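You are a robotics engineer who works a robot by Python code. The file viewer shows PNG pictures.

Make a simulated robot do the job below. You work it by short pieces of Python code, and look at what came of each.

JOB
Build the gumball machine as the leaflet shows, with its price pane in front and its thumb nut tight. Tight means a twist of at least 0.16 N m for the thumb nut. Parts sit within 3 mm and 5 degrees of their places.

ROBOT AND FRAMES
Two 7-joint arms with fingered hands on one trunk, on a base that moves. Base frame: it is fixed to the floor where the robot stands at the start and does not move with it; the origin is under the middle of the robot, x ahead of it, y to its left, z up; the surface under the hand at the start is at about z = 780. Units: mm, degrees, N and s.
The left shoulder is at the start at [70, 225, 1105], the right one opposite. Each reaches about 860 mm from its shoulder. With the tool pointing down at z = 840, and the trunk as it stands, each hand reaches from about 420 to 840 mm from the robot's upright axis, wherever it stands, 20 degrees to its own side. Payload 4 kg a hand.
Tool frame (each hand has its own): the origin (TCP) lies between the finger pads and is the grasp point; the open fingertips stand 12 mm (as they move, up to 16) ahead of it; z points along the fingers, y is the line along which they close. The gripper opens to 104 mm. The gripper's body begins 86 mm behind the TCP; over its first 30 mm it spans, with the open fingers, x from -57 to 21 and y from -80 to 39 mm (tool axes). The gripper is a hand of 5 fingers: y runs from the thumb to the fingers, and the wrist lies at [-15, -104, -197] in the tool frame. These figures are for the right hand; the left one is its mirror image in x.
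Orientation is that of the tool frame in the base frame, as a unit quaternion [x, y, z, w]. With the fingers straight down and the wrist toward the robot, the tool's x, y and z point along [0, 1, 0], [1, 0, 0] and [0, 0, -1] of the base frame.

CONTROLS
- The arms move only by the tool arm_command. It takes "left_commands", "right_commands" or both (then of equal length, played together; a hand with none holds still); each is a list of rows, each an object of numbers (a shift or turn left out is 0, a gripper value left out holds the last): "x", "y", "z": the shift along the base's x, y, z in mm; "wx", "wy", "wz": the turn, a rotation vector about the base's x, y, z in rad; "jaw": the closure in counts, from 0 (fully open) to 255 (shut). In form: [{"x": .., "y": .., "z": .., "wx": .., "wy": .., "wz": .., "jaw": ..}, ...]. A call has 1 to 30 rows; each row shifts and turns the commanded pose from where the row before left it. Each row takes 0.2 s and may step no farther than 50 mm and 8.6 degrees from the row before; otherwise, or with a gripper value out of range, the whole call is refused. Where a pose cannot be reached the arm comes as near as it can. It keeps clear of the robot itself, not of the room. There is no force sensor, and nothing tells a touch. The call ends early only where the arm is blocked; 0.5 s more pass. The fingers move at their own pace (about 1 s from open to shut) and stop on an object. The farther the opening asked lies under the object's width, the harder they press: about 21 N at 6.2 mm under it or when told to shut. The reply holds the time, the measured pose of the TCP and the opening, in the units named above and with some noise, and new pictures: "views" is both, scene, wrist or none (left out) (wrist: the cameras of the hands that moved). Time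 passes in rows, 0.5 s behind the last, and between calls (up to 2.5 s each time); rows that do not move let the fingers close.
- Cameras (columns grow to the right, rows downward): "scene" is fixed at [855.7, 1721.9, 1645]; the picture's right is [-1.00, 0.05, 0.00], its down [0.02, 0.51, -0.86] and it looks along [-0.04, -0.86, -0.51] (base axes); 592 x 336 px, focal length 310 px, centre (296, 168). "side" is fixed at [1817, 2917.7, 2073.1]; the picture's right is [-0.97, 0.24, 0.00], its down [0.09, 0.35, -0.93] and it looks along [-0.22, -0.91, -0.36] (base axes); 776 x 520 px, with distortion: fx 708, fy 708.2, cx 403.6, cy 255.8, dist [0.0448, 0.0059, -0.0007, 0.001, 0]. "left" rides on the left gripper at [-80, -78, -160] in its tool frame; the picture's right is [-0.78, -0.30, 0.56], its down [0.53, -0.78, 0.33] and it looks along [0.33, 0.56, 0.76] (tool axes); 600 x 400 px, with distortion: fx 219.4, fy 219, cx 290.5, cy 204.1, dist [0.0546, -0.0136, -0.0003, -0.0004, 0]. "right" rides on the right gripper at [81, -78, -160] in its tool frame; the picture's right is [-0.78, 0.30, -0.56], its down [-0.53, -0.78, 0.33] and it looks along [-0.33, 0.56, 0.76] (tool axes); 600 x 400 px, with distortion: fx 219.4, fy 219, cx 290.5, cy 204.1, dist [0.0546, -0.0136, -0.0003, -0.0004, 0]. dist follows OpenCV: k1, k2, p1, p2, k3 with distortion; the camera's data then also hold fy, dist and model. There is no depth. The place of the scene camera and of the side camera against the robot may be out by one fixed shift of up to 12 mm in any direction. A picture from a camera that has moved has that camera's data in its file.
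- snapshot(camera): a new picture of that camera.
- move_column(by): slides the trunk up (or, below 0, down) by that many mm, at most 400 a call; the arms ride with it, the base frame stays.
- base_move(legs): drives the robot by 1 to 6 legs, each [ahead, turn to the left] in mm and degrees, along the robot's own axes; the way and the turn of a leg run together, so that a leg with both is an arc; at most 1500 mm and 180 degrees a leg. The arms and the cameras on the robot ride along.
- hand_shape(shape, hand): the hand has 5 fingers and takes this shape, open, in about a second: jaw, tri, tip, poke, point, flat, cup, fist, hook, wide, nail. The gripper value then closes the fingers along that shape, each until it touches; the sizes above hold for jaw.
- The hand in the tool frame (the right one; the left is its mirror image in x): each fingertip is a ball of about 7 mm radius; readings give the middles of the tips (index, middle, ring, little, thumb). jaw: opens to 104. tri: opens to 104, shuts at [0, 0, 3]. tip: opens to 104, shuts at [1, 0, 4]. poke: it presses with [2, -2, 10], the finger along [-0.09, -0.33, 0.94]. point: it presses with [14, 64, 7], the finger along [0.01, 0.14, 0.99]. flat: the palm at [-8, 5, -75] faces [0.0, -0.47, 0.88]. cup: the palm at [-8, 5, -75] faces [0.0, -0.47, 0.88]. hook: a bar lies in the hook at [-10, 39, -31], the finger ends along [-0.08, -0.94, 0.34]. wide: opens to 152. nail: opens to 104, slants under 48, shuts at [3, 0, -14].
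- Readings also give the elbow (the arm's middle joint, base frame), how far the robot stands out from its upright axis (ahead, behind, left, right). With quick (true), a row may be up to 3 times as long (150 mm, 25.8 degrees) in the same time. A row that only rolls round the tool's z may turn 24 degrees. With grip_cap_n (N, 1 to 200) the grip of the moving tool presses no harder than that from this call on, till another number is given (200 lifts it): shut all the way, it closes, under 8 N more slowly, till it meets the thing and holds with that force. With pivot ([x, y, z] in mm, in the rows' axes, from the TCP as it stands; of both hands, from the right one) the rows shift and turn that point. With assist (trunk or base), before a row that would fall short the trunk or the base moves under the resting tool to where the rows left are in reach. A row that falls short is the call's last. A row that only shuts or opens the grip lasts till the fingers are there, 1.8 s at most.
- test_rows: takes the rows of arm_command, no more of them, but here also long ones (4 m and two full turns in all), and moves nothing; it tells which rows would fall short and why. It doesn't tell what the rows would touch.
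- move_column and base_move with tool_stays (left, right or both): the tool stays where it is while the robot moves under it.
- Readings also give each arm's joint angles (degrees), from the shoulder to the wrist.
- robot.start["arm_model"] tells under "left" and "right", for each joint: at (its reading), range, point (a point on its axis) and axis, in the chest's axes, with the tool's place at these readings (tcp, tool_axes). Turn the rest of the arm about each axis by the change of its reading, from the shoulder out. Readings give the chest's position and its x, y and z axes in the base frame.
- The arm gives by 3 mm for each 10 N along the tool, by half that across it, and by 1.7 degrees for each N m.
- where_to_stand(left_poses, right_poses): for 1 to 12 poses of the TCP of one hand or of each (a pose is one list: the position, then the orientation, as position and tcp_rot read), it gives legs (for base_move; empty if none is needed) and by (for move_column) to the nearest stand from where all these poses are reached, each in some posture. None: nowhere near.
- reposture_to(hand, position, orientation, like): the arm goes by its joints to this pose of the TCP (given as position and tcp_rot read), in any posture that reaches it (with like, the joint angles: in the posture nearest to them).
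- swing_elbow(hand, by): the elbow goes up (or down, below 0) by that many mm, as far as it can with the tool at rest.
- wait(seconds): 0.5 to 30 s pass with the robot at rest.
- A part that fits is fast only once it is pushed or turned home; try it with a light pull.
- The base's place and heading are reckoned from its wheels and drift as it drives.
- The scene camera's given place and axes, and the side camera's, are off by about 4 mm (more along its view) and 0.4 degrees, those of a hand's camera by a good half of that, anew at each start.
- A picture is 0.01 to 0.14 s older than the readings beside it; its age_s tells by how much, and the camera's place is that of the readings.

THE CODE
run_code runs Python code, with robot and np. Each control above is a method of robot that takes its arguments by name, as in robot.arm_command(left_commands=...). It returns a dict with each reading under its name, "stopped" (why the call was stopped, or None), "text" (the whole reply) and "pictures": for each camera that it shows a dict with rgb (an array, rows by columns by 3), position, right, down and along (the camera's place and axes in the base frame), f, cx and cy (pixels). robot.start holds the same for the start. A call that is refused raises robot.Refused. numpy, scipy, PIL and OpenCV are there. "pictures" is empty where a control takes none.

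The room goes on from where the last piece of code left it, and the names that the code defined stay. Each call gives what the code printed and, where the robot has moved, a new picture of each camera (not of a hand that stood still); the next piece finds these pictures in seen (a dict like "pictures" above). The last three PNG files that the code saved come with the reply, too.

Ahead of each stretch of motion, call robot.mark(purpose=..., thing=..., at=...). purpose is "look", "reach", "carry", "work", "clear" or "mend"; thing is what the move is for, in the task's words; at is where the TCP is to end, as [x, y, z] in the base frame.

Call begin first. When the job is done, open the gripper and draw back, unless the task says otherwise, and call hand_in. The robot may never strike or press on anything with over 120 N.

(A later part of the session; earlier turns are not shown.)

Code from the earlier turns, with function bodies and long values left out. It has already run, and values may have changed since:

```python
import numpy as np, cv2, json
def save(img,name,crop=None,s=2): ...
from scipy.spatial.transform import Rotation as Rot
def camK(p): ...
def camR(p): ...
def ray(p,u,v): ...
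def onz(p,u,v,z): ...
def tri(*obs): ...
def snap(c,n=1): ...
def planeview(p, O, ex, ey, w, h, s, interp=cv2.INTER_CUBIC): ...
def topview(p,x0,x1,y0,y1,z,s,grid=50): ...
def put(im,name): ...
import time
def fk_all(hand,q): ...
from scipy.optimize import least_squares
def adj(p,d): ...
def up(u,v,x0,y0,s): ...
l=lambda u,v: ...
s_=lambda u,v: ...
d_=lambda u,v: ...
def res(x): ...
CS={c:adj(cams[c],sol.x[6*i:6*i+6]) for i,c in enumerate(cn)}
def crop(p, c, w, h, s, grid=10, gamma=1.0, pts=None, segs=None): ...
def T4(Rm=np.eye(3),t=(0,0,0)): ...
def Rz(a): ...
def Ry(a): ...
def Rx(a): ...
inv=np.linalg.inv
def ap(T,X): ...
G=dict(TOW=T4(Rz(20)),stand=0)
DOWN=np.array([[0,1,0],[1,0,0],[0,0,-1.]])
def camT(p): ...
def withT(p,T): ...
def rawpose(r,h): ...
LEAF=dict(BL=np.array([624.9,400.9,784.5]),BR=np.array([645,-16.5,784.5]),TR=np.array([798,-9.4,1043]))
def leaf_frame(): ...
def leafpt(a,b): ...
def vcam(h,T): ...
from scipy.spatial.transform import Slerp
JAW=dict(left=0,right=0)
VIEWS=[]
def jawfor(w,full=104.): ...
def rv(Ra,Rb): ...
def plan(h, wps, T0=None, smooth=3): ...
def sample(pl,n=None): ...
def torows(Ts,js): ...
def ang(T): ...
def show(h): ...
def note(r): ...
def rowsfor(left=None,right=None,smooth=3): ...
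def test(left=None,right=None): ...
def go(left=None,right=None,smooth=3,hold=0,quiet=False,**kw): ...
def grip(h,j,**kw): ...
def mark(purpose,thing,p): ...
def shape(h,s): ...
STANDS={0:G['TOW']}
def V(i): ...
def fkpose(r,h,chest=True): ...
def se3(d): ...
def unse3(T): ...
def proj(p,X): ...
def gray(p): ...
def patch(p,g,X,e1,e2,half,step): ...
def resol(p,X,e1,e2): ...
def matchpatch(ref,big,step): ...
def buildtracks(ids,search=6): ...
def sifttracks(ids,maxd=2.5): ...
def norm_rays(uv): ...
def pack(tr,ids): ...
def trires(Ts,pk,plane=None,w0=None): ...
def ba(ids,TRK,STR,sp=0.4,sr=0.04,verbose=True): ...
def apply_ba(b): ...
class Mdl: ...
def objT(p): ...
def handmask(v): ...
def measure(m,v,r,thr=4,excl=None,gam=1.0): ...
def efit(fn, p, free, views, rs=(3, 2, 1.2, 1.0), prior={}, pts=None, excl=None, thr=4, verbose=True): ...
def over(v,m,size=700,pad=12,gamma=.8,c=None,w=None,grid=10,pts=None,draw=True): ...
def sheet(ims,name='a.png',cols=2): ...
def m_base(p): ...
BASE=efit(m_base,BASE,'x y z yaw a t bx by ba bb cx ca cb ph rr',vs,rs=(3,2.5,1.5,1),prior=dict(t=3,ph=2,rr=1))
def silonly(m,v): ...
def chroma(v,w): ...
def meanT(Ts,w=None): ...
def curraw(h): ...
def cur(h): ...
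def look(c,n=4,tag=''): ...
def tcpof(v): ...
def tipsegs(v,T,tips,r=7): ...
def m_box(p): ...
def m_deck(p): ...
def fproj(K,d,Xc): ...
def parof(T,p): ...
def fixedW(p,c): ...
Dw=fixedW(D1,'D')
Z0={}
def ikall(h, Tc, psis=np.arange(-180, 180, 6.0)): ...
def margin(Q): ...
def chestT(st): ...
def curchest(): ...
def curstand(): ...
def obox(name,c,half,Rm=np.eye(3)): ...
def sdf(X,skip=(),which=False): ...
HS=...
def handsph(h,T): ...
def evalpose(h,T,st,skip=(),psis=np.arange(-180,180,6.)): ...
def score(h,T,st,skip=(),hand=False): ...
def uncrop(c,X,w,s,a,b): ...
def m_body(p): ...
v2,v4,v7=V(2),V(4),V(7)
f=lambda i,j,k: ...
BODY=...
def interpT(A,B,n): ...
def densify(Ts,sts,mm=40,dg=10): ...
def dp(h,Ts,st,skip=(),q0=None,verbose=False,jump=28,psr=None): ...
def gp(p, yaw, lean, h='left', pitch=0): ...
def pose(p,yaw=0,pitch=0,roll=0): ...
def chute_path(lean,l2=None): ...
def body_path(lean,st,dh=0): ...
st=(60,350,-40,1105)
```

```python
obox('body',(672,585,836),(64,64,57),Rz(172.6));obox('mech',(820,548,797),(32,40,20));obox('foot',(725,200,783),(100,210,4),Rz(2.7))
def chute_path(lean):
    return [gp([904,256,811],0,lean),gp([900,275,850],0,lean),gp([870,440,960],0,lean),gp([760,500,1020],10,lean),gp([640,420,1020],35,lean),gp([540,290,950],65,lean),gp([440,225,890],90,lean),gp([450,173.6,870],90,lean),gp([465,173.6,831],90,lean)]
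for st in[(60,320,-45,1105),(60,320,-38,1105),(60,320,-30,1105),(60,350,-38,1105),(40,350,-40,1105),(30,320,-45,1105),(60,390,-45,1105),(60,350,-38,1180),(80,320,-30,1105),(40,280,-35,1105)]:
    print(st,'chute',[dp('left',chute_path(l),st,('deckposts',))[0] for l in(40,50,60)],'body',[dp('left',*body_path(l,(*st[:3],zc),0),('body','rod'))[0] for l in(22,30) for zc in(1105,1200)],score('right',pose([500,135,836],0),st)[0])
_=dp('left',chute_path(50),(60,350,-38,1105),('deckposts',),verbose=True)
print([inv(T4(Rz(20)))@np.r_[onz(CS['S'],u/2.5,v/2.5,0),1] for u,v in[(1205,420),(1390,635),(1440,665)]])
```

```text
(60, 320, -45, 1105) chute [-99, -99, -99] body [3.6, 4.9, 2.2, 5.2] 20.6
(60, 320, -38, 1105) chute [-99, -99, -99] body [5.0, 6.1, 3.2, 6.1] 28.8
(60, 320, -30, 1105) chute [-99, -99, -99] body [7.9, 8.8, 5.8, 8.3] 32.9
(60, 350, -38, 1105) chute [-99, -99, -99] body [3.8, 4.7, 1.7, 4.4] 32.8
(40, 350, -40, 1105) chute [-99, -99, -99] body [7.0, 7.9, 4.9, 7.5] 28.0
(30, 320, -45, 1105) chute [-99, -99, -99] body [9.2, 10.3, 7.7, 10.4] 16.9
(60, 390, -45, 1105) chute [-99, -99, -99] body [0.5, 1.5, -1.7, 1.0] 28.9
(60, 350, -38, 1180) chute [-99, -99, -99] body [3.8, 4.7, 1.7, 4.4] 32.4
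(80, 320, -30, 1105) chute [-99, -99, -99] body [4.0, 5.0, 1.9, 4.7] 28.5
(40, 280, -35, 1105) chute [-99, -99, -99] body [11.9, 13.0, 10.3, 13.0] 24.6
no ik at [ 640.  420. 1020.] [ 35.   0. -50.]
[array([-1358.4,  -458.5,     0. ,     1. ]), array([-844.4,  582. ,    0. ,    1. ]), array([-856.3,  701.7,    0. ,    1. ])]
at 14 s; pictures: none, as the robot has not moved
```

```python
def pathlen(Ts): return sum(max(np.linalg.norm(A[:3,3]-B[:3,3]),4.7*np.degrees(np.linalg.norm(rv(A[:3,:3],B[:3,:3])))) for A,B in zip(Ts[:-1],Ts[1:]))
TIPS=np.array([[0,0,0,22],[0,20,-25,16],[0,-28,-20,14]],float)
def quick(h,Ts,st,skip=(),held=TIPS,psr=(30,125),branch=None):
    # cheap bottleneck score of a free path (best swivel per pose, one wrist branch)
    Td,_=densify(Ts,[st]*len(Ts),45,12);out=[];ps=np.arange(psr[0],psr[1],10.);C=chestT(st);Ci=inv(C);S=Z0[h]['S'];t=np.linspace(0,1,5)[None,:,None]
    A=[];Ms=[];HP=[];bad=0
    for T in Td:
        Q,E,Wc,pp=ikall(h,Ci@T,ps)
        hp,hr=handsph(h,T);HP.append(np.r_[hp,ap(T,held[:,:3])])
        if not len(Q):
            Ms.append(np.full(len(ps),-30-0.3*(np.linalg.norm(Wc-S)-640)));A.append(np.tile(Wc,(len(ps),8,1)));continue
        m=margin(Q).reshape(4,-1);m=m[list(branch)].max(0) if branch else m.max(0);E=E[:len(ps)]
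        Ms.append(m);A.append(np.concatenate([S+(E-S)[:,None,:]*t[:,2:],E[:,None,:]+(Wc-E)[:,None,:]*t],1))
    A=np.array(A);Ms=np.array(Ms);HP=np.array(HP);hr=np.r_[HS[:,3],held[:,3]]
    tor=lambda X:np.linalg.norm(np.maximum(np.abs(X)-[50,90,400],0),axis=-1)-55
    ce=(sdf(ap(C,A),skip)-np.r_[55,55,55,55,52,49,46,43]).min(2);cs=(tor(A[:,:,3:])-50).min(2)
    ch=np.minimum((sdf(HP,skip)-hr).min(1),(tor(ap(Ci,HP))-hr).min(1))
    return np.minimum(np.minimum(np.minimum(Ms,ce/1.5),cs/1.5).max(1),ch/1.5)
def optpath(h,A,B,mids,st,skip=(),held=TIPS,cap=16,iters=500,rot=(1,0.5,0.5),branch=None,seed=0,psr=(30,125)):
    rg=np.random.default_rng(seed);mids=[m.copy() for m in mids]
    def cost(ms):
        s=quick(h,[A]+ms+[B],st,skip,held,psr,branch);d=np.maximum(cap-s,0);return 30*d[1:-1].max()+30*d[1:-1].mean()+pathlen([A]+ms+[B]),s[1:-1].min()
    c,s=cost(mids)
    for it in range(iters):
        k=rg.integers(len(mids));sg=rg.choice([6,20,50]);ms=list(mids);T=ms[k].copy();T[:3,3]+=rg.normal(0,sg,3)
        if rg.random()<.6: T[:3,:3]=Rot.from_rotvec(np.radians(rg.normal(0,sg/5,3)*[rot[1],rot[2],rot[0]])).as_matrix()@T[:3,:3]
        ms[k]=T;c2,s2=cost(ms)
        if c2<c:c,s,mids=c2,s2,ms
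    print('score %.1f length %.0f'%(s,pathlen([A]+mids+[B])),[(T[:3,3].round().tolist(),ang(T).round().tolist()) for T in mids]);return mids
t=time.time();st=(50,320,-36,1105);l=50
held=np.r_[TIPS,[[-15,0,20,25]]]
mids=optpath('left',gp([902,280,840],0,l),gp([440,185,875],90,l),[gp([864,479,963],0,l),gp([755,481,993],30,l),gp([660,317,973],45,l),gp([520,260,930],75,l)],st,('deckposts',),held,iters=700)
print(time.time()-t)
_=dp('left',[gp([904,256,811],0,l),gp([902,280,840],0,l)]+mids+[gp([440,185,875],90,l),gp([465,173.6,831],90,l)],st,('deckposts',),verbose=True)
```

```text
score 3.7 length 826 [([894.0, 370.0, 900.0], [-8.0, -10.0, -39.0]), ([711.0, 479.0, 1000.0], [15.0, 14.0, -56.0]), ([654.0, 309.0, 1021.0], [49.0, 10.0, -33.0]), ([497.0, 241.0, 880.0], [83.0, -9.0, -46.0])]
8.665225982666016
[904. 256. 811.] [ -0.  -0. -50.] [  54.   53.  -57.   53.  -79.   24. -151.] ps 78.0 m21 env7 self330 hand9
[902. 280. 840.] [ -0.  -0. -50.] [  53.   58.  -54.   58.  -81.   27. -148.] ps 78.0 m24 env19 self338 hand23
[899. 310. 860.] [ -3.  -3. -46.] [  54.   58.  -47.   55.  -80.   40. -157.] ps 72.0 m15 env42 self340 hand23
[896. 340. 880.] [ -6.  -6. -42.] [  60.   60.  -50.   49.  -76.   51. -165.] ps 72.0 m7 env63 self346 hand40
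[894. 370. 900.] [ -8. -10. -39.] [  69.   60.  -56.   41.  -73.   61. -173.] ps 72.0 m-1 env83 self349 hand63
[863. 388. 917.] [ -4.  -6. -41.] [  75.   76.  -77.   66.  -63.   43. -160.] ps 90.0 m12 env94 self360 hand44
[833. 406. 933.] [ -0.  -2. -44.] [  99.   87. -107.   83.  -69.   31. -145.] ps 96.0 m27 env112 self362 hand41
[802. 425. 950.] [  4.   2. -47.] [ 115.   97. -118.   97.  -92.   29. -123.] ps 90.0 m29 env136 self360 hand31
[772. 443. 966.] [  8.   6. -50.] [ 117.  106. -116.  109. -112.   32. -104.] ps 84.0 m31 env137 self351 hand44
[741. 461. 983.] [ 12.  10. -53.] [ 120.  115. -115.  119. -126.   37.  -90.] ps 78.0 m25 env145 self332 hand72
[ 711.  479. 1000.] [ 15.  14. -56.] [ 123.  124. -114.  129. -136.   43.  -82.] ps 72.0 m15 env149 self307 hand87
[ 699.  445. 1004.] [ 24.  11. -52.] [ 129.  117. -119.  135. -146.   61.  -68.] ps 72.0 m9 env143 self286 hand91
[ 688.  411. 1008.] [ 31.  10. -47.] [ 133.  104. -125.  139. -149.   79.  -55.] ps 78.0 m5 env177 self264 hand77
[ 677.  377. 1012.] [ 37.   9. -42.] [ 142.   87. -136.  139. -143.   93.  -39.] ps 90.0 m5 env189 self244 hand80
[ 665.  343. 1017.] [ 43.   9. -38.] [ 135.   69. -130.  136. -131.  101.  -25.] ps 102.0 m8 env136 self237 hand97
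[ 654.  309. 1021.] [ 49.  10. -33.] [ 136.   53. -132.  129. -117.  104.  -15.] ps 114.0 m11 env91 self241 hand84
[628. 298. 997.] [ 54.   8. -36.] [ 135.   46. -134.  132. -113.  103.    0.] ps 120.0 m12 env70 self223 hand62
[602. 286. 974.] [ 59.   5. -38.] [ 133.   38. -137.  134. -108.  101.   15.] ps 126.0 m10 env59 self204 hand49
[576. 275. 951.] [ 64.   2. -40.] [ 131.   29. -138.  135. -104.   98.   29.] ps 132.0 m9 env62 self186 hand41
[550. 263. 927.] [ 70.  -1. -43.] [ 125.   23. -136.  135. -101.   99.   42.] ps 132.0 m9 env73 self170 hand22
[524. 252. 904.] [ 76.  -5. -44.] [ 120.   17. -134.  134.  -98.   98.   54.] ps 132.0 m10 env75 self157 hand23
[497. 241. 880.] [ 83.  -9. -46.] [ 116.   10. -133.  132.  -96.   97.   65.] ps 132.0 m12 env71 self145 hand29
[478. 222. 878.] [ 85.  -6. -47.] [ 114.    3. -130.  125.  -87.   99.   67.] ps 132.0 m16 env61 self153 hand34
[459. 204. 877.] [ 88.  -3. -49.] [ 112.   -3. -129.  118.  -80.  102.   69.] ps 132.0 m13 env60 self161 hand51
[440. 185. 875.] [ 90.   0. -50.] [ 110.   -8. -128.  110.  -74.  105.   70.] ps 132.0 m10 env63 self171 hand66
[452. 179. 853.] [ 90.  -0. -50.] [ 107.   -9. -130.  107.  -77.  104.   68.] ps 132.0 m10 env48 self185 hand41
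[465. 174. 831.] [ 90.  -0. -50.] [ 104.   -9. -133.  104.  -80.  103.   67.] ps 132.0 m10 env32 self198 hand18
at 14 s; pictures: none, as the robot has not moved
```

```python
for xr in(30,60,90):
  for yr in(150,200,250,300):
    s=f'{xr},{yr}: pick '
    for hd in(-60,-45,-30):
        s+=str([max(float(score('left',gp([904,256,811],0,l),(xr,yr,hd,zc))[0]) for zc in(1030,1105)) for l in(45,55)])
    s+=' place '+str([[float(score('left',gp([465,173.6,831],90,l),(xr,yr,hd,1105),('deckposts',))[0]) for l in(45,)][0] for hd in(-45,-30,-15,0)])
    s+=' box '+str([float(score('right',pose([500,135,836],0),(xr,yr,hd,1105))[0]) for hd in(-45,-30,-15,0)])
    s+=' body '+str([float(dp('left',*body_path(25,(xr,yr,hd,1105),0),('body','rod'))[0]) for hd in(-45,-30,-15)])
    print(s)
```

```text
30,150: pick [-15.4, -16.1][-14.0, -9.4][-14.9, -10.8] place [2.9, 7.5, 13.4, 6.6] box [-99.0, 9.3, 25.6, 25.4] body [16.8, 24.9, 26.7]
30,200: pick [-11.9, -6.1][-8.4, -0.5][-9.8, -2.5] place [4.6, 11.1, 10.6, 1.8] box [1.0, 17.3, 32.9, 20.2] body [15.9, 21.2, 20.8]
30,250: pick [-6.4, 2.7][-4.2, 7.0][-5.8, 4.1] place [7.9, 13.7, 5.3, -2.4] box [8.0, 25.0, 29.1, 16.4] body [11.6, 16.7, 21.4]
30,300: pick [-2.3, 9.8][-1.2, 10.8][-3.4, 9.0] place [10.7, 10.9, 1.1, -99.0] box [14.5, 32.6, 26.7, 14.1] body [10.1, 13.8, 19.2]
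60,150: pick [-14.1, -10.2][-9.8, -3.0][-9.2, -1.8] place [1.4, 8.7, 11.2, 5.6] box [-99.0, 10.9, 25.7, 20.2] body [15.4, 19.8, 25.5]
60,200: pick [-8.5, -0.7][-4.7, 5.5][-4.7, 5.8] place [9.4, 12.2, 8.1, 0.9] box [3.9, 19.2, 26.9, 14.8] body [13.9, 15.8, 20.9]
60,250: pick [-3.5, 7.8][-1.4, 10.5][-1.6, 10.2] place [9.3, 12.1, 4.8, -99.0] box [11.1, 27.3, 23.0, 10.7] body [9.7, 11.1, 15.6]
60,300: pick [-0.2, 11.7][1.2, 11.9][0.3, 10.6] place [11.9, 9.9, -0.5, -99.0] box [18.0, 33.4, 20.5, 8.3] body [4.7, 7.9, 16.0]
90,150: pick [-11.5, -5.8][-6.9, 2.0][-5.4, 4.6] place [0.7, 9.7, 6.2, 2.4] box [-1.4, 12.1, 25.4, 15.4] body [11.1, 16.7, 20.0]
90,200: pick [-5.7, 3.6][-2.0, 9.9][-1.6, 10.1] place [8.8, 11.7, 4.2, -1.9] box [6.4, 20.7, 21.3, 9.7] body [10.6, 10.6, 15.1]
90,250: pick [-1.6, 10.7][0.6, 11.4][1.1, 11.4] place [11.6, 7.8, 1.4, -99.0] box [14.0, 29.0, 17.2, 5.4] body [4.8, 5.7, 11.8]
90,300: pick [1.7, 12.3][3.9, 14.0][3.3, 13.2] place [13.2, 6.5, -2.3, -99.0] box [21.2, 26.8, 14.5, 2.7] body [-0.4, 2.2, 10.0]
at 14 s; pictures: none, as the robot has not moved
```

```python
l=55
for st in[(55,265,-32,1105),(55,265,-32,1180)]:
    mids=optpath('left',gp([902,285,840],0,l),gp([440,185,875],90,l),[gp([864,430,930],5,l),gp([740,450,993],25,l),gp([640,317,990],50,l),gp([500,250,900],80,l)],st,('deckposts',),held,iters=1500,psr=(40,141))
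    _=dp('left',[gp([904,256,811],0,l),gp([902,285,840],0,l)]+mids+[gp([440,185,875],90,l),gp([465,173.6,831],90,l)],st,('deckposts',),verbose=True)
```

```text
score 8.5 length 889 [([835.0, 441.0, 902.0], [2.0, -13.0, -59.0]), ([703.0, 487.0, 1022.0], [30.0, -4.0, -51.0]), ([680.0, 287.0, 1037.0], [71.0, -5.0, -44.0]), ([473.0, 243.0, 907.0], [91.0, 2.0, -56.0])]
[904. 256. 811.] [ -0.  -0. -55.] [  47.   49.  -41.   49.  -73.   31. -167.] ps 66.0 m5 env9 self317 hand12
[903. 270. 826.] [ -0.  -0. -55.] [  46.   51.  -39.   52.  -74.   32. -165.] ps 66.0 m7 env12 self322 hand26
[902. 285. 840.] [ -0.  -0. -55.] [  45.   53.  -37.   54.  -75.   34. -164.] ps 66.0 m8 env17 self325 hand28
[889. 316. 852.] [  0.  -3. -56.] [  39.   54.  -25.   56.  -78.   42. -165.] ps 60.0 m7 env16 self324 hand23
[875. 347. 865.] [  0.  -5. -57.] [  34.   52.   -7.   57.  -85.   53. -166.] ps 48.0 m6 env12 self316 hand30
[862. 379. 877.] [  1.  -8. -57.] [  31.   52.    2.   57.  -88.   62. -168.] ps 42.0 m4 env16 self315 hand47
[849. 410. 890.] [  1. -10. -58.] [  30.   52.   11.   55.  -90.   70. -169.] ps 36.0 m3 env21 self315 hand54
[835. 441. 902.] [  2. -13. -59.] [  31.   52.   18.   53.  -92.   79. -171.] ps 30.0 m1 env28 self317 hand58
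[809. 450. 926.] [  8. -12. -57.] [  14.   53.   27.   73.  -94.   73. -156.] ps 36.0 m16 env43 self309 hand63
[782. 459. 950.] [ 13. -10. -56.] [   4.   52.   37.   88. -101.   72. -143.] ps 36.0 m29 env37 self300 hand61
[756. 469. 974.] [ 19.  -8. -54.] [  -9.   54.   45.  101. -105.   69. -130.] ps 42.0 m42 env47 self304 hand65
[729. 478. 998.] [ 25.  -6. -53.] [ -15.   53.   53.  111. -112.   72. -118.] ps 42.0 m33 env51 self302 hand88
[ 703.  487. 1022.] [ 30.  -4. -51.] [ -13.   50.   58.  121. -120.   81. -110.] ps 36.0 m23 env40 self293 hand114
[ 699.  454. 1025.] [ 37.  -5. -50.] [  -6.   50.   49.  128. -131.   88.  -98.] ps 36.0 m16 env30 self292 hand104
[ 695.  420. 1027.] [ 45.  -5. -49.] [  -1.   54.   37.  133. -140.   94.  -83.] ps 42.0 m11 env48 self291 hand84
[ 691.  387. 1029.] [ 51.  -6. -48.] [   7.   64.   20.  135. -144.  100.  -64.] ps 54.0 m9 env95 self275 hand77
[ 687.  354. 1032.] [ 58.  -6. -46.] [  40.   76.  -22.  135. -141.  104.  -42.] ps 72.0 m9 env167 self260 hand83
[ 684.  320. 1034.] [ 65.  -6. -45.] [  76.   70.  -61.  132. -138.  114.  -29.] ps 78.0 m1 env123 self255 hand89
[ 680.  287. 1037.] [ 71.  -5. -44.] [ 113.   60. -103.  126. -125.  113.   -9.] ps 96.0 m2 env88 self259 hand80
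[ 650.  281. 1018.] [ 74.  -4. -45.] [ 131.   50. -128.  130. -115.  106.   10.] ps 114.0 m9 env58 self233 hand50
[621. 274. 999.] [ 77.  -3. -47.] [ 135.   39. -136.  133. -107.  102.   26.] ps 126.0 m11 env40 self209 hand25
[591. 268. 981.] [ 79.  -1. -49.] [ 133.   29. -137.  135. -101.  102.   39.] ps 132.0 m9 env41 self189 hand17
[562. 262. 962.] [ 82.  -0. -50.] [ 131.   19. -138.  135.  -94.  100.   51.] ps 138.0 m9 env57 self171 hand25
[532. 255. 944.] [ 85.   1. -52.] [ 126.   12. -135.  134.  -88.  102.   61.] ps 138.0 m10 env64 self157 hand17
[503. 249. 925.] [ 88.   2. -54.] [ 121.    5. -134.  131.  -82.  103.   71.] ps 138.0 m12 env66 self144 hand19
[473. 243. 907.] [ 91.   2. -56.] [ 117.   -2. -133.  128.  -76.  102.   78.] ps 138.0 m13 env64 self132 hand37
[457. 214. 891.] [ 90.   1. -55.] [ 115.   -8. -132.  123.  -74.  101.   78.] ps 138.0 m11 env69 self128 hand51
[440. 185. 875.] [ 90.   0. -55.] [ 109.  -10. -129.  118.  -76.  105.   79.] ps 132.0 m9 env59 self125 hand62
[452. 179. 853.] [ 90.   0. -55.] [ 106.  -10. -132.  115.  -79.  105.   78.] ps 132.0 m9 env41 self138 hand37
[465. 174. 831.] [ 90.   0. -55.] [ 103.  -10. -135.  111.  -83.  104.   76.] ps 132.0 m9 env23 self152 hand13
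score 4.2 length 785 [([849.0, 408.0, 878.0], [-5.0, -6.0, -57.0]), ([686.0, 488.0, 967.0], [33.0, -6.0, -53.0]), ([641.0, 315.0, 953.0], [61.0, 4.0, -47.0]), ([520.0, 264.0, 945.0], [81.0, -4.0, -52.0])]
[904. 256. 811.] [ -0.  -0. -55.] [ 55.  44. -71.  32. 160. -27. -23.] ps 90.0 m4 env-3 self313 hand12
[903. 270. 826.] [ -0.  -0. -55.] [ 52.  47. -62.  37. 147. -27. -16.] ps 84.0 m17 env11 self317 hand26
[902. 285. 840.] [ -0.  -0. -55.] [ 49.  49. -53.  41. 135. -29.  -9.] ps 78.0 m29 env21 self319 hand28
[889. 316. 850.] [ -1.  -2. -56.] [ 43.  52. -41.  43. 127. -36.  -7.] ps 72.0 m31 env30 self319 hand24
[876. 346. 859.] [ -2.  -3. -56.] [ 38.  53. -29.  44. 121. -44.  -7.] ps 66.0 m32 env34 self319 hand31
[862. 377. 869.] [ -3.  -5. -57.] [ 33.  51. -12.  44. 110. -54.  -6.] ps 54.0 m32 env39 self313 hand42
[849. 408. 878.] [ -5.  -6. -57.] [ 31.  50.   2.  43. 100. -65.  -7.] ps 42.0 m31 env45 self308 hand45
[822. 421. 893.] [  2.  -7. -57.] [ 15.  46.  21.  64.  87. -63.   8.] ps 36.0 m52 env44 self283 hand39
[795. 435. 908.] [  9.  -7. -56.] [  6.  40.  33.  79.  75. -65.  20.] ps 30.0 m50 env50 self256 hand37
[767. 448. 922.] [ 15.  -7. -55.] [  2.  34.  42.  92.  66. -69.  28.] ps 24.0 m46 env58 self226 hand31
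[740. 462. 937.] [ 21.  -7. -54.] [  1.  27.  49. 103.  57. -74.  34.] ps 18.0 m41 env60 self196 hand25
[713. 475. 952.] [ 27.  -6. -54.] [ -3.  24.  53. 113.  53. -76.  42.] ps 18.0 m31 env59 self180 hand41
[686. 488. 967.] [ 33.  -6. -53.] [ -7.  21.  56. 121.  48. -79.  48.] ps 18.0 m23 env65 self166 hand56
[677. 454. 964.] [ 39.  -4. -52.] [ -7.  17.  48. 130.  33. -78.  60.] ps 18.0 m14 env67 self143 hand57
[668. 419. 961.] [ 44.  -3. -50.] [ -4.  11.  39. 136.  15. -81.  66.] ps 12.0 m8 env62 self105 hand74
[659. 385. 959.] [ 50.  -1. -49.] [ -2.   5.  27. 140.  -5. -83.  73.] ps 6.0 m4 env62 self72 hand70
[650. 350. 956.] [ 55.   2. -48.] [  1.   0.  15. 139. -25. -86.  79.] ps 0.0 m5 env64 self43 hand79
[641. 315. 953.] [ 61.   4. -47.] [  3.   0.   1. 136. -42. -92.  89.] ps 0.0 m8 env57 self43 hand65
[611. 303. 951.] [ 65.   2. -48.] [  1.  -0.  -7. 138. -49. -97.  97.] ps 0.0 m6 env67 self34 hand59
[581. 290. 949.] [ 70.   0. -49.] [  -1.    0.  -15.  139.  -57. -102.  104.] ps 0.0 m5 env73 self30 hand51
[550. 277. 947.] [ 76.  -2. -51.] [  -1.    1.  -24.  139.  -64. -108.  110.] ps 0.0 m5 env78 self27 hand46
[520. 264. 945.] [ 81.  -4. -52.] [  -1.    1.  -32.  138.  -70. -115.  116.] ps 0.0 m-0 env79 self20 hand37
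[500. 244. 928.] [ 83.  -3. -52.] [  -4.   -4.  -36.  132.  -77. -114.  122.] ps -6.0 m1 env104 self-11 hand26
[480. 224. 910.] [ 86.  -2. -53.] [  -6.   -8.  -38.  125.  -82. -113.  128.] ps -12.0 m2 env128 self-41 hand33
[460. 205. 893.] [ 88.  -1. -54.] [  -8.  -13.  -40.  118.  -87. -113.  135.] ps -18.0 m2 env147 self-68 hand51
[440. 185. 875.] [ 90.  -0. -55.] [  -7.  -14.  -43.  111.  -88. -118.  142.] ps -18.0 m-3 env146 self-68 hand62
[452. 179. 853.] [ 90.   0. -55.] [  -6.  -14.  -40.  107.  -85. -115.  146.] ps -18.0 m-0 env133 self-64 hand37
[465. 174. 831.] [ 90.   0. -55.] [  -2.  -11.  -41.  102.  -78. -118.  151.] ps -12.0 m-3 env109 self-42 hand13
at 14 s; pictures: none, as the robot has not moved
```

```python
def test_at(h,Ts,st=None,quiet=False):
    sts=st if isinstance(st,list) else [st]*len(Ts)
    Tc=[cur(h)]+[T if s is None else curchest()@inv(chestT(s))@T for T,s in zip(Ts,sts)]
    t=robot.test_rows(**{h+'_commands':torows(Tc,[JAW[h]]*len(Tc))})['text'].split(h+' fingertips at the last')[0].strip()
    if not quiet:print(h,t)
    return t.startswith('every row')
def P_(p,a): return pose(p,*a)
l=55
for st in[(55,265,-32,1105),(55,300,-38,1105),(40,250,-40,1105)]:
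  for mids in([P_([835,441,902],[2,-5,-57]),P_([703,487,1022],[30,-4,-51]),P_([680,287,1037],[65,-5,-44]),P_([473,243,907],[91,2,-56])],
            [gp([850,430,930],0,l),gp([740,450,1000],10,l),gp([660,300,1000],30,45),gp([560,260,930],60,45),gp([470,240,890],85,l)]):
    test_at('left',[gp([800,470,1000],0,30),gp([880,400,900],0,l),gp([904,256,811],0,l),gp([902,285,840],0,l)]+mids+[gp([440,185,875],90,l),gp([465,173.6,831],90,l)],st)
```

```text
left left hand would fall short: row 8, 9, 10 (row 8: the arm would meet the other arm; short by 232.0 mm and 32.0 degrees; the last pose is in reach with the trunk moved by 250.0 mm; with assist the robot looks for a place from which the rows are in reach)
left left hand would fall short: row 8, 9, 10, 11 (row 8: joint 4 at its end (1 is at the shoulder); short by 97.0 mm and 23.0 degrees; the last pose is in reach with the trunk moved by 250.0 mm; with assist the robot looks for a place from which the rows are in reach)
left left hand would fall short: row 8, 9, 10 (row 8: joint 1, 6, 7 at its end (1 is at the shoulder); short by 235.0 mm and 32.0 degrees; the last pose is in reach with the trunk moved by 250.0 mm; with assist the robot looks for a place from which the rows are in reach)
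left left hand would fall short: row 8, 9, 10, 11 (row 8: joint 4 at its end (1 is at the shoulder); short by 107.0 mm and 25.0 degrees; the last pose is in reach with the trunk moved by 250.0 mm; with assist the robot looks for a place from which the rows are in reach)
left left hand would fall short: row 8, 9, 10 (row 8: joint 6, 7 at its end (1 is at the shoulder); short by 211.0 mm and 29.0 degrees; the last pose is in reach with the trunk moved by 100.0 mm; with assist the robot looks for a place from which the rows are in reach)
left left hand would fall short: row 7, 8, 9, 10, 11 (row 7: joint 2, 5 at its end (1 is at the shoulder); short by 38.0 mm and 5.0 degrees; the last pose is in reach with the trunk moved by 100.0 mm; with assist the robot looks for a place from which the rows are in reach)
at 14 s; pictures: scene, side
```

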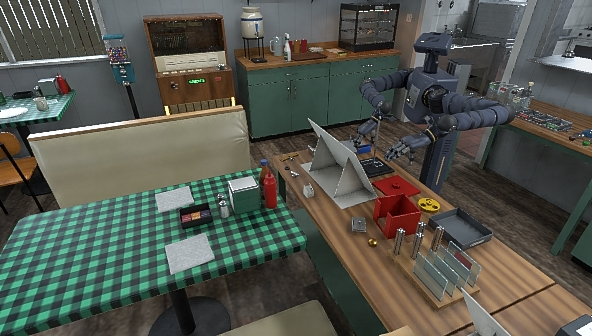

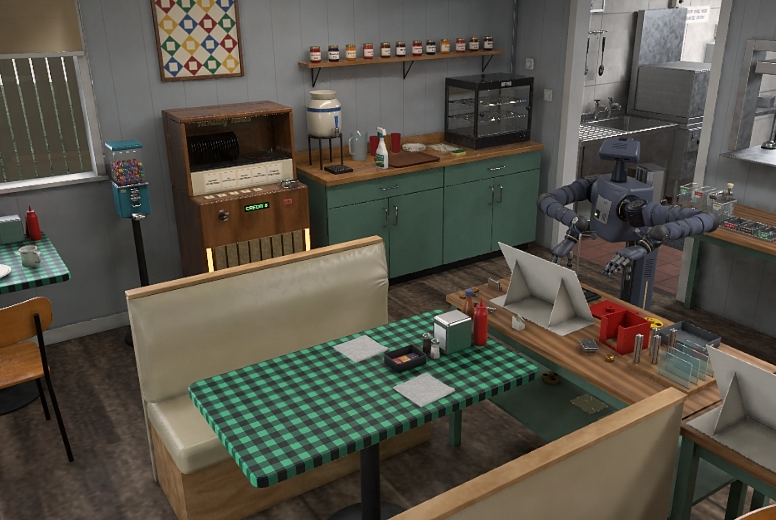

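```python
def best_low(h,T,st,skip=(),psmax=105,sign=-1):
    e=evalpose(h,T,st,skip)
    if e is None:return None
    s=np.minimum(np.minimum(e['m'],e['ce']/1.5),e['cs']/1.5);s=np.where((e['ps']<=psmax)&(e['ps']>-20)&(np.sign(e['Q'][:,5])==sign),s,-99);i=s.argmax()
    return round(float(s[i])),int(e['ps'][i]),e['Q'][i].round().astype(int).tolist(),round(e['cs'][i])
for st3 in[(55,265,-32),(55,265,-45),(55,265,-55),(40,230,-40),(55,330,-45),(55,330,-60)]:
    for zc in(1205,1300,1400):
        print(st3,zc,[best_low('left',gp([465,173.6,831],90,l),(*st3,zc),('deckposts',)) for l in(50,60)])
```

```text
(55, 265, -32) 1205 [(-27, -12, [-2, -11, -39, 100, -73, -118, 151], -40), (-27, -12, [-3, -9, -42, 96, -78, -115, 160], -40)]
(55, 265, -32) 1300 [(4, 102, [64, -1, -130, 84, 63, -111, -115], 160), (-1, 102, [60, -5, -133, 78, 60, -116, -110], 145)]
(55, 265, -32) 1400 [(12, 96, [48, -6, -130, 59, 51, -103, -125], 155), (9, 96, [44, -10, -133, 49, 47, -106, -121], 132)]
(55, 265, -45) 1205 [(-33, -18, [-10, -11, -27, 109, -77, -116, 150], -50), (-33, -18, [-11, -9, -30, 105, -82, -114, 160], -50)]
(55, 265, -45) 1300 [(-2, -6, [-5, -1, -33, 93, -58, -117, 172], -4), (-4, 102, [60, 7, -131, 87, 65, -116, -99], 147)]
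(55, 265, -45) 1400 [(14, 102, [51, 5, -131, 70, 59, -101, -113], 161), (10, 102, [47, 0, -134, 61, 58, -105, -108], 147)]
(55, 265, -55) 1205 [(-24, 102, [72, 26, -125, 116, 76, -117, -93], 148), (-23, -18, [-15, -7, -22, 112, -81, -116, 162], -35)]
(55, 265, -55) 1300 [(-7, -12, [-13, -3, -21, 100, -62, -114, 171], -11), (-10, 102, [59, 17, -130, 94, 67, -114, -92], 138)]
(55, 265, -55) 1400 [(14, 102, [50, 15, -128, 77, 60, -101, -106], 152), (10, 102, [46, 10, -131, 68, 60, -105, -101], 143)]
(40, 230, -40) 1205 [(-18, -12, [-9, -5, -30, 112, -72, -116, 149], -27), (-17, -12, [-10, -4, -33, 108, -78, -114, 159], -25)]
(40, 230, -40) 1300 [(-1, -6, [-7, 0, -33, 95, -60, -113, 169], -1), (-1, 102, [60, 9, -132, 90, 59, -116, -102], 137)]
(40, 230, -40) 1400 [(13, 102, [51, 7, -132, 72, 54, -102, -115], 153), (10, 102, [47, 2, -135, 64, 53, -105, -110], 141)]
(55, 330, -45) 1205 [(-38, -18, [-1, -16, -27, 97, -77, -118, 153], -57), (-39, -18, [-2, -15, -30, 93, -82, -115, 162], -58)]
(55, 330, -45) 1300 [(4, 102, [64, 4, -126, 81, 68, -111, -113], 206), (-1, 102, [60, 0, -128, 75, 65, -116, -108], 193)]
(55, 330, -45) 1400 [(14, 102, [51, -3, -130, 55, 61, -101, -122], 176), (10, 102, [45, -9, -133, 43, 58, -104, -119], 146)]
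(55, 330, -60) 1205 [(-30, 102, [73, 26, -121, 109, 79, -117, -97], 193), (-27, -18, [-8, -11, -18, 104, -82, -118, 162], -41)]
(55, 330, -60) 1300 [(-7, 102, [62, 21, -123, 92, 70, -110, -103], 193), (-7, 102, [59, 16, -125, 86, 69, -115, -97], 185)]
(55, 330, -60) 1400 [(14, 102, [50, 13, -124, 69, 63, -101, -111], 189), (10, 102, [47, 8, -126, 59, 61, -105, -107], 175)]
at 14 s; pictures: none, as the robot has not moved
```

```python
for st3 in[(55,280,-38),(55,300,-45)]:
  for l in(50,):
   for mids in([gp([740,450,1000],5,l),gp([640,330,950],30,l),gp([540,260,900],60,l),gp([460,235,880],85,l)],
               [gp([700,450,1000],0,l),gp([560,300,900],0,l),gp([470,250,880],45,l),gp([450,235,880],85,l)],
               [gp([700,450,1000],0,30),gp([560,300,900],0,15),gp([470,250,880],50,15),gp([450,235,880],90,25)]):
    Ts=[gp([800,470,1000],0,30),gp([880,400,900],0,l),gp([904,256,811],0,l),gp([902,285,840],0,l),gp([840,450,930],0,l)]+mids+[gp([440,185,875],90,l),gp([465,173.6,831],90,l)]
    zs=[1105]*5+[1300,1400,1400,1400,1400,1400]
    sts=[(*st3,z) for z in zs]
    test_at('left',Ts,sts);print('   dp',dp('left',Ts[2:],sts[2:],('deckposts',),q0=None,psr=(0,110))[0])
```

```text
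left every row is in reach
   dp -90.0
left left hand would fall short: row 8, 10, 11 (row 8: the arm would meet the robot's body; short by 59.0 mm and 26.0 degrees; another posture of the arm reaches the last pose; with assist the robot looks for a place from which the rows are in reach)
   dp -0.5
left left hand would fall short: row 10, 11 (row 10: the arm would meet the robot's body; short by 13.0 mm and 6.0 degrees; another posture of the arm reaches the last pose; with assist the robot looks for a place from which the rows are in reach)
   dp -90.0
left every row is in reach
   dp -5.0
left left hand would fall short: row 7, 8, 9, 10, 11 (row 7: joint 3 at its end (1 is at the shoulder); short by 189.0 mm and 0.0 degrees; another posture of the arm reaches the last pose; with assist the robot looks for a place from which the rows are in reach)
   dp -2.4
left left hand would fall short: row 7, 8, 9, 10, 11 (row 7: joint 1, 5 at its end (1 is at the shoulder); short by 90.0 mm and 5.0 degrees; another posture of the arm reaches the last pose; with assist the robot looks for a place from which the rows are in reach)
   dp -90.0
at 14 s; pictures: scene, side
```

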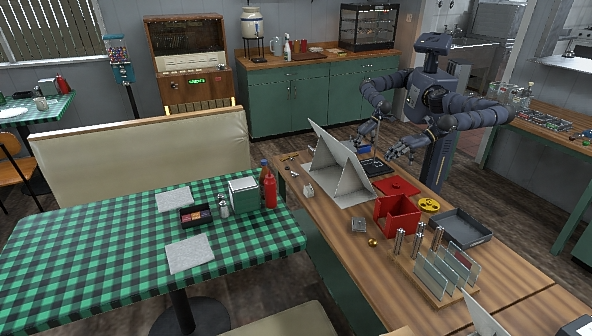

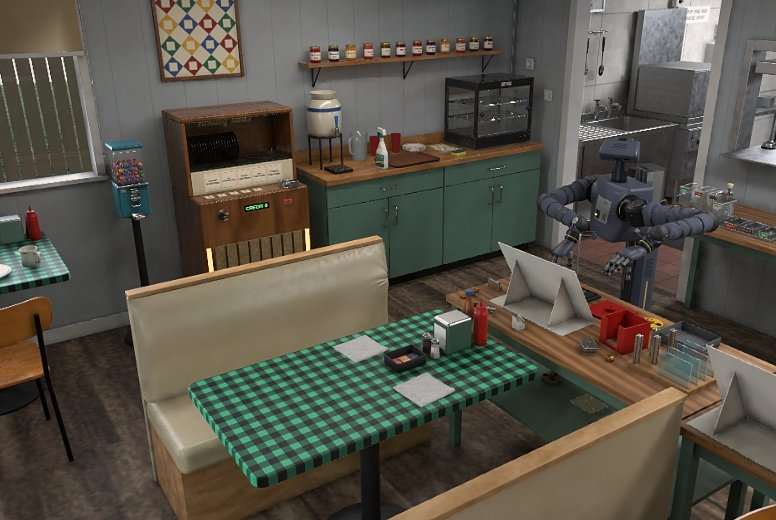

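```python
_go=go
def go(left=None,right=None,check=True,**kw):
    if check:
        rows,n=rowsfor(left,right,kw.get('smooth',3))
        if n>30:
            rows={}
            pls={h:plan(h,w,smooth=1) for h,w in(('left',left),('right',right)) if w}
            rows={h:torows(*sample(p,28)) for h,p in pls.items()}
        t=robot.test_rows(**{h+'_commands':rows[h] for h in rows})['text']
        if not t.startswith('every row'): raise RuntimeError('not moved: '+t[:700])
    return _go(left,right,**kw)
def atstand(T,st): return curchest()@inv(chestT((st[0],st[1],st[2],curstand()[3])))@T
def drive(legs,**kw):
    r=note(robot.base_move(legs=legs,**kw));s=max(STANDS)+1;STANDS[s]=G['TOW'].copy();G['stand']=s;G['TOW']=STANDS[s]
    print(r['text'].split('left_position')[0],[l for l in r['text'].split('\n') if not l.startswith(('left','right','chest','time'))]);print('stand',np.array(curstand()));return r
def legs_to(x,y,hd,rev=None):
    c=curstand();d=np.hypot(x-c[0],y-c[1]);az=np.degrees(np.arctan2(y-c[1],x-c[0]));w=lambda a:(a+180)%360-180
    o=[[[0,w(a-c[2])],[s*d,0],[0,w(hd-a)]] for a,s in((az,1),(az+180,-1))]
    k=int(np.argmin([abs(l[0][1])+abs(l[2][1]) for l in o])) if rev is None else int(rev)
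    return [[float(a),float(b)] for a,b in o[k]]
S1st=(55,285,-39)
Tl=atstand(gp([700,470,1135],0,15),S1st);Tr=atstand(pose([480,30,950],-10),S1st)
print(Tl[:3,3],ang(Tl),Tr[:3,3],ang(Tr),legs_to(*S1st))
mark('reach','chute',[904,256,811])
go(left=[(Tl,35,jawfor(70))],right=[(pose([510,60,925],0),30,None),(Tr,35,None)])
drive(legs_to(*S1st))
a=look('left',4,'S1');b=look('right',4,'S1')
```

```text
[ 549.9  384.9 1134.8] [ 19.  -0. -15.] [ 485.  -102.7  949.9] [ 9. -0. -0.] [[0.0, -80.88069489018545], [-290.19138918603437, 0.0], [0.0, 61.88069603610097]]
left W [ 551.2  387.7 1135.5] ypr [ 19.3  -0.2 -15. ] w 70.6 q [44.9, 121.7, -27.6, 104.0, 104.9, -66.9, 43.5] elbow [ 142.4  490.5 1235.4]
   err [1.4 2.8 0.6] [-0.1  0.2  0.2] rows 9
right W [ 484.  -101.2  950.9] ypr [ 8.8 -0.4  0.4] w 62.0 q [93.2, 17.0, -85.9, 107.4, -118.2, 76.7, -115.2] elbow [ 263.2 -417.  1127.9]
   err [-1.   1.5  1. ] [ 0.3  0.4 -0.2] rows 9
time_s: 24.4
 ['trunk travel left (down, up): [-602.0, 338.0]', 'robot x, y, heading: [-29.0, 290.0, -20.7]', 'stands out: [559.0, 270.0, 631.0, 358.0]']
stand [  66.5  279.5  -40.7 1106.7]
view 11 left S1
view 12 right S1
at 24 s; pictures: scene, right, left, side
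```

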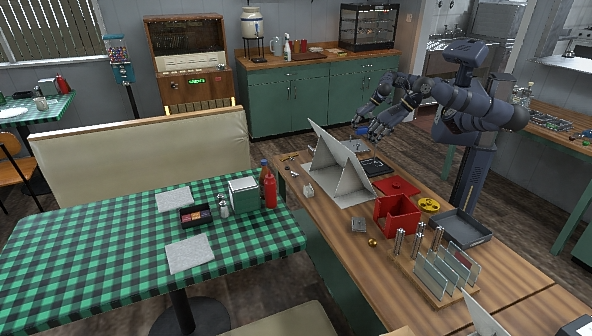

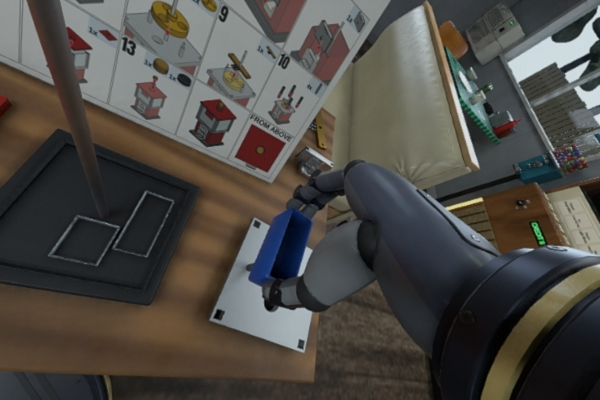

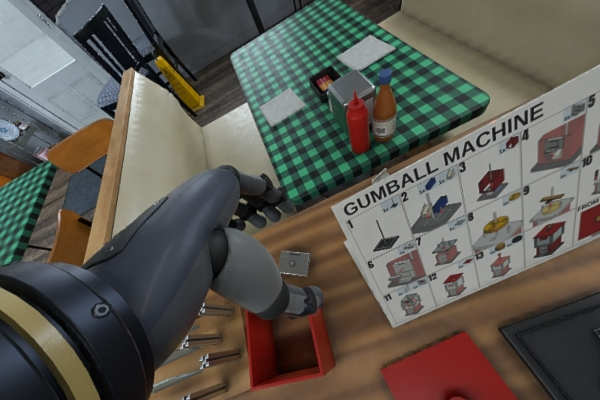

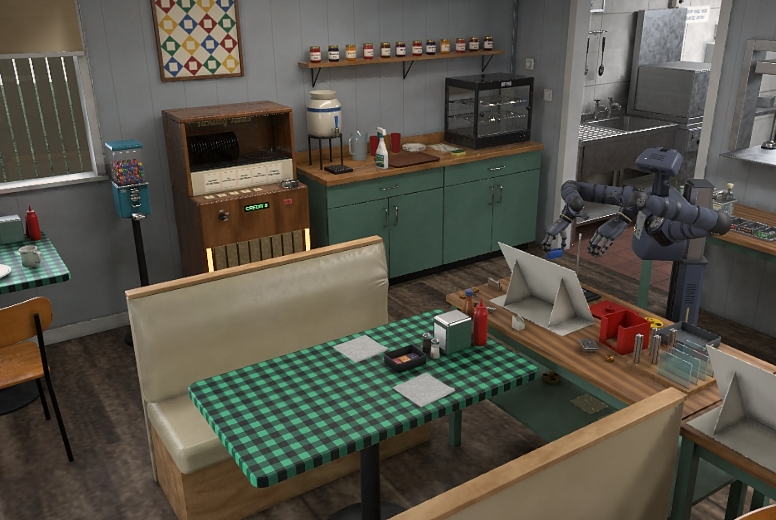

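```python
def makemap(ids):
    O,ex,u_,W,H=leaf_frame();vs=[V(i) for i in ids];gs=[gray(v) for v in vs];hm=[cv2.dilate(handmask(v),np.ones((15,15))) for v in vs];mp=[]
    for a in np.arange(14,W-10,12):
        for b in np.arange(14,H-10,12):
            X=O+ex*a+u_*b;cand=[]
            for k,v in enumerate(vs):
                pt=patch(v,gs[k],X,ex,u_,13,.75)
                if pt is None or pt.mean()<0.27 or np.percentile(pt,80)<0.42: continue
                q=proj(v,X)[0].astype(int)
                if hm[k][q[1],q[0]]: continue
                cand.append((resol(v,X,ex,u_),k,pt))
            cand.sort(key=lambda t:-t[0])
            if not cand: continue
            ref=cand[0][2]
            if len(cand)>1 and cv2.matchTemplate(cv2.GaussianBlur(ref,(0,0),1.),cand[1][2],cv2.TM_CCOEFF_NORMED)[0,0]<0.85: continue
            rb=cv2.GaussianBlur(ref,(0,0),1.2);gx=cv2.Sobel(rb,-1,1,0);gy=cv2.Sobel(rb,-1,0,1)
            ev=np.linalg.eigvalsh([[np.mean(gx*gx),np.mean(gx*gy)],[np.mean(gx*gy),np.mean(gy*gy)]])
            if ev[0]>0.004: mp.append((X,cv2.GaussianBlur(ref,(0,0),1.0)))
    return mp
MAP=makemap([0,1,2,3,4,5]);print(len(MAP))
def leafmatch(v,search,minsc=0.85):
    O,ex,u_,W,H=leaf_frame();g=gray(v);Xs=[];uv=[]
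    if (v['position']-O)@np.cross(ex,u_)<20: return np.zeros((0,3)),np.zeros((0,2))
    for X,ref in MAP:
        big=patch(v,g,X,ex,u_,13+int(search/.75),.75)
        if big is None: continue
        d,sc=matchpatch(ref,big,.75)
        if d is not None and sc>minsc: Xs.append(X);uv.append(proj(v,X+ex*d[0]+u_*d[1])[0])
    return np.array(Xs).reshape(-1,3),np.array(uv).reshape(-1,2)
def localize(ids,searches=(24,6,3)):
    s=VIEWS[ids[0]]['stand'];C=T4(t=(500,170,0));tot=np.eye(4)
    for se in searches:
        ms=[leafmatch(V(i),se) for i in ids];vs=[V(i) for i in ids];n=len(ids)
        def res(x):
            Dm=C@T4(Rz(x[2]),(x[0],x[1],0))@inv(C);o=[]
            for k,(v,(X,uv)) in enumerate(zip(vs,ms)):
                if len(X):o.append((proj(withT(v,Dm@camT(v)@se3(x[3+6*k:9+6*k])),X)-uv).ravel()/0.3*min(1,np.sqrt(40/len(X))))
            fx=x[3:].reshape(n,6);return np.concatenate(o+[(fx[:,:3]/0.5).ravel(),(fx[:,3:]/0.05).ravel(),x[:3]/[30,30,3]])
        so=least_squares(res,np.zeros(3+6*n),loss='cauchy',f_scale=se/2.5)
        x=so.x;Dm=C@T4(Rz(x[2]),(x[0],x[1],0))@inv(C);STANDS[s]=STANDS[s]@inv(Dm);tot=Dm@tot
    G['TOW']=STANDS[G['stand']];sd=np.sqrt(np.diag(np.linalg.pinv(so.jac.T@so.jac)))[:3]
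    print('shift',np.round(unse3(inv(C)@tot@C)[[0,1,5]],2).tolist(),'+-',sd.round(2).tolist(),'n',[len(m[0]) for m in ms],'med',round(float(np.median(np.abs(so.fun))*.3),2),'fix',x[3:].reshape(n,6).round(2).tolist(),'stand',np.array(curstand()).round(1))
def refine(i,sp=0.5,sr=0.05):
    # per-view pose polish against the leaflet
    v=V(i);X,uv=leafmatch(v,3)
    if len(X)<12: print('view',i,'few leaflet points',len(X));return v
    f=lambda x:np.r_[(proj(withT(v,camT(v)@se3(x)),X)-uv).ravel()/0.3*min(1,np.sqrt(40/len(X))),x[:3]/sp,x[3:]/sr]
    x=least_squares(f,np.zeros(6),loss='cauchy').x;VIEWS[i]['fix']=VIEWS[i].get('fix',np.eye(4))@se3(x);print('view',i,'n',len(X),'fix',x.round(2).tolist());return V(i)
localize([11,12])
sheet([over(V(12),m_base(BASE),800),over(V(11),m_body(BODY),800)])
```

```text
498
shift [-8.82, 8.58, 0.85] +- [0.81, 0.63, 0.06] n [376, 188] med 0.02 fix [[-0.15, 0.64, -0.13, -0.03, 0.03, 0.01], [0.72, -2.08, 0.16, -0.0, 0.0, 0.01]] stand [  56.1  281.6  -39.9 1106.7]
at 24 s; pictures: a.png
```

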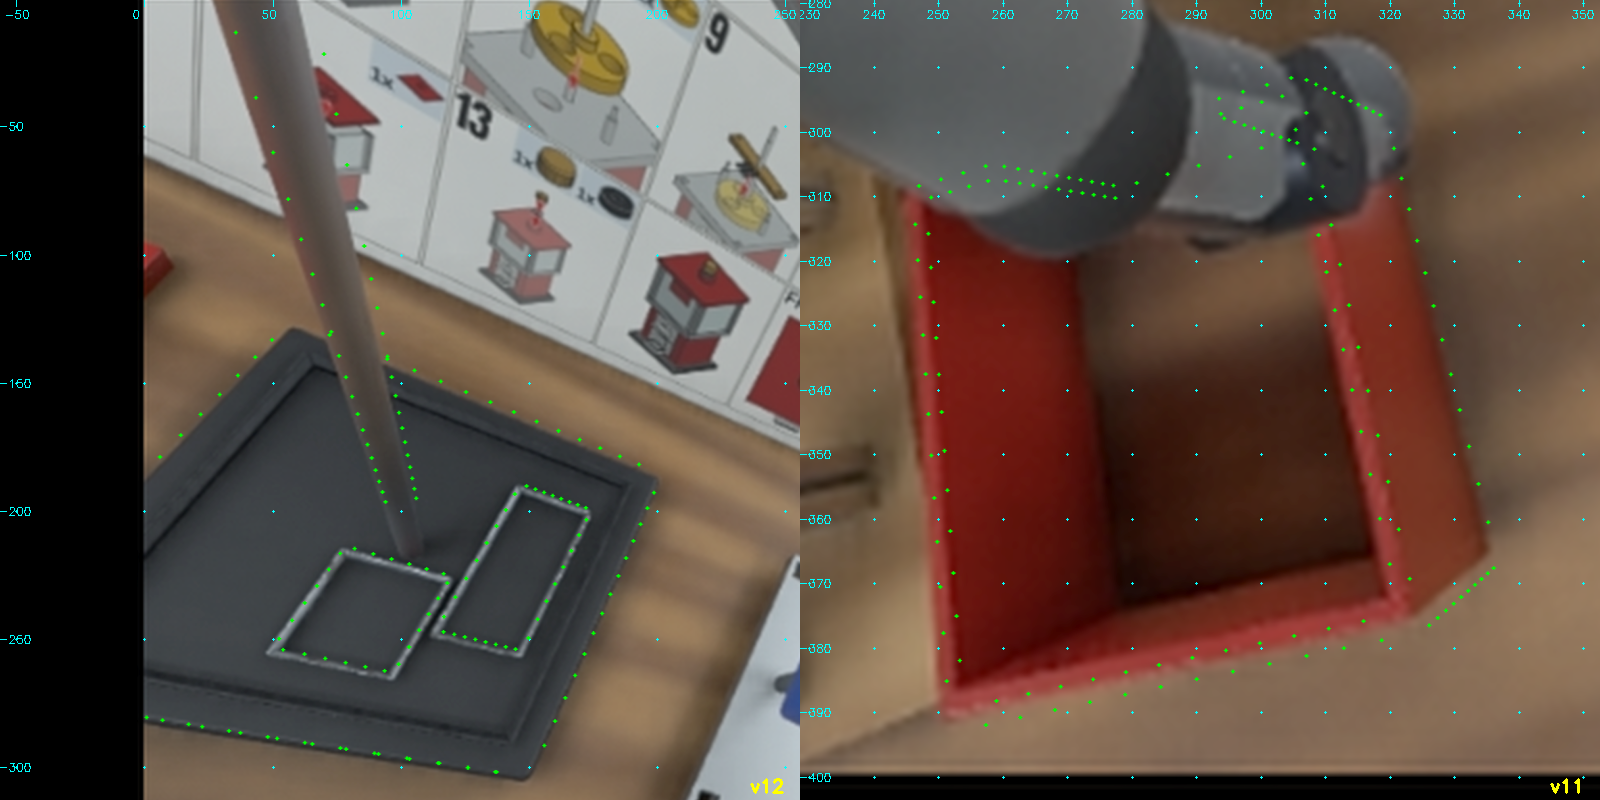

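```python
def maptracks(ids,search=4):
    tr={}
    for i in ids:
        X,uv=leafmatch(V(i),search,0.88)
        for x,q in zip(X,uv): tr.setdefault(tuple(x.round(2)),dict(ob={}))['ob'][i]=q
    return [t for t in tr.values() if len(t['ob'])>1]
def fullba(ids,sp=.5,sr=.05,sub=2):
    TR=maptracks(ids)[::sub];SR=sifttracks(ids,2.0)
    SR=[t for t in SR if abs((t['X']-LEAF['BL'])@np.cross(*leaf_frame()[1:3]))>15 or t['X'][2]<780]
    print(len(TR),len(SR));return ba(ids,TR,SR,sp,sr)
np.set_printoptions(precision=2)
t=time.time();ids=[0,1,2,3,4,5,6,8,9,10,11,12];b=fullba(ids);print(time.time()-t)
```

```text
248 660
cal L [ 0.99 -0.87  1.56 -0.09  0.14  0.24] +- [0.78 0.75 0.85 0.07 0.07 0.07]
cal R [-3.79  1.45 -1.89 -0.05 -0.05 -0.02] +- [0.92 0.87 0.82 0.07 0.07 0.07]
plane [-0.23  0.05 -1.7 ] stands [-1.16 -1.05 -0.03]
0 [-0.33 -0.55 -0.38  0.01 -0.01 -0.04] 0.06 0.18
1 [ 0.17  0.57 -0.27  0.02 -0.01 -0.02] 0.06 0.25
2 [ 0.05  0.08  0.28 -0.02 -0.05 -0.02] 0.04 0.17
3 [-0.14 -0.26 -0.31  0.05  0.05  0.03] 0.03 0.24
4 [ 0.1  -0.07  0.56  0.01  0.02  0.01] 0.05 0.24
5 [-0.71  0.66  0.52 -0.01  0.03  0.02] 0.06 0.22
6 [ 0.1  -0.08 -0.03  0.02 -0.01 -0.01] 0.05 0.22
8 [-0.08  0.05  0.46 -0.03 -0.03 -0.02] 0.07 0.19
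9 [-0.17 -0.62  0.24 -0.03 -0.   -0.01] 0.17 0.2
10 [-0.1   0.72 -0.14 -0.05 -0.01  0.03] 0.05 0.39
11 [ 0.21  0.47 -0.38 -0.    0.04  0.07] 0.05 0.2
12 [ 0.69 -0.95 -0.58  0.02 -0.03 -0.02] 0.05 0.23
16.744733095169067
at 24 s; pictures: none, as the robot has not moved
```

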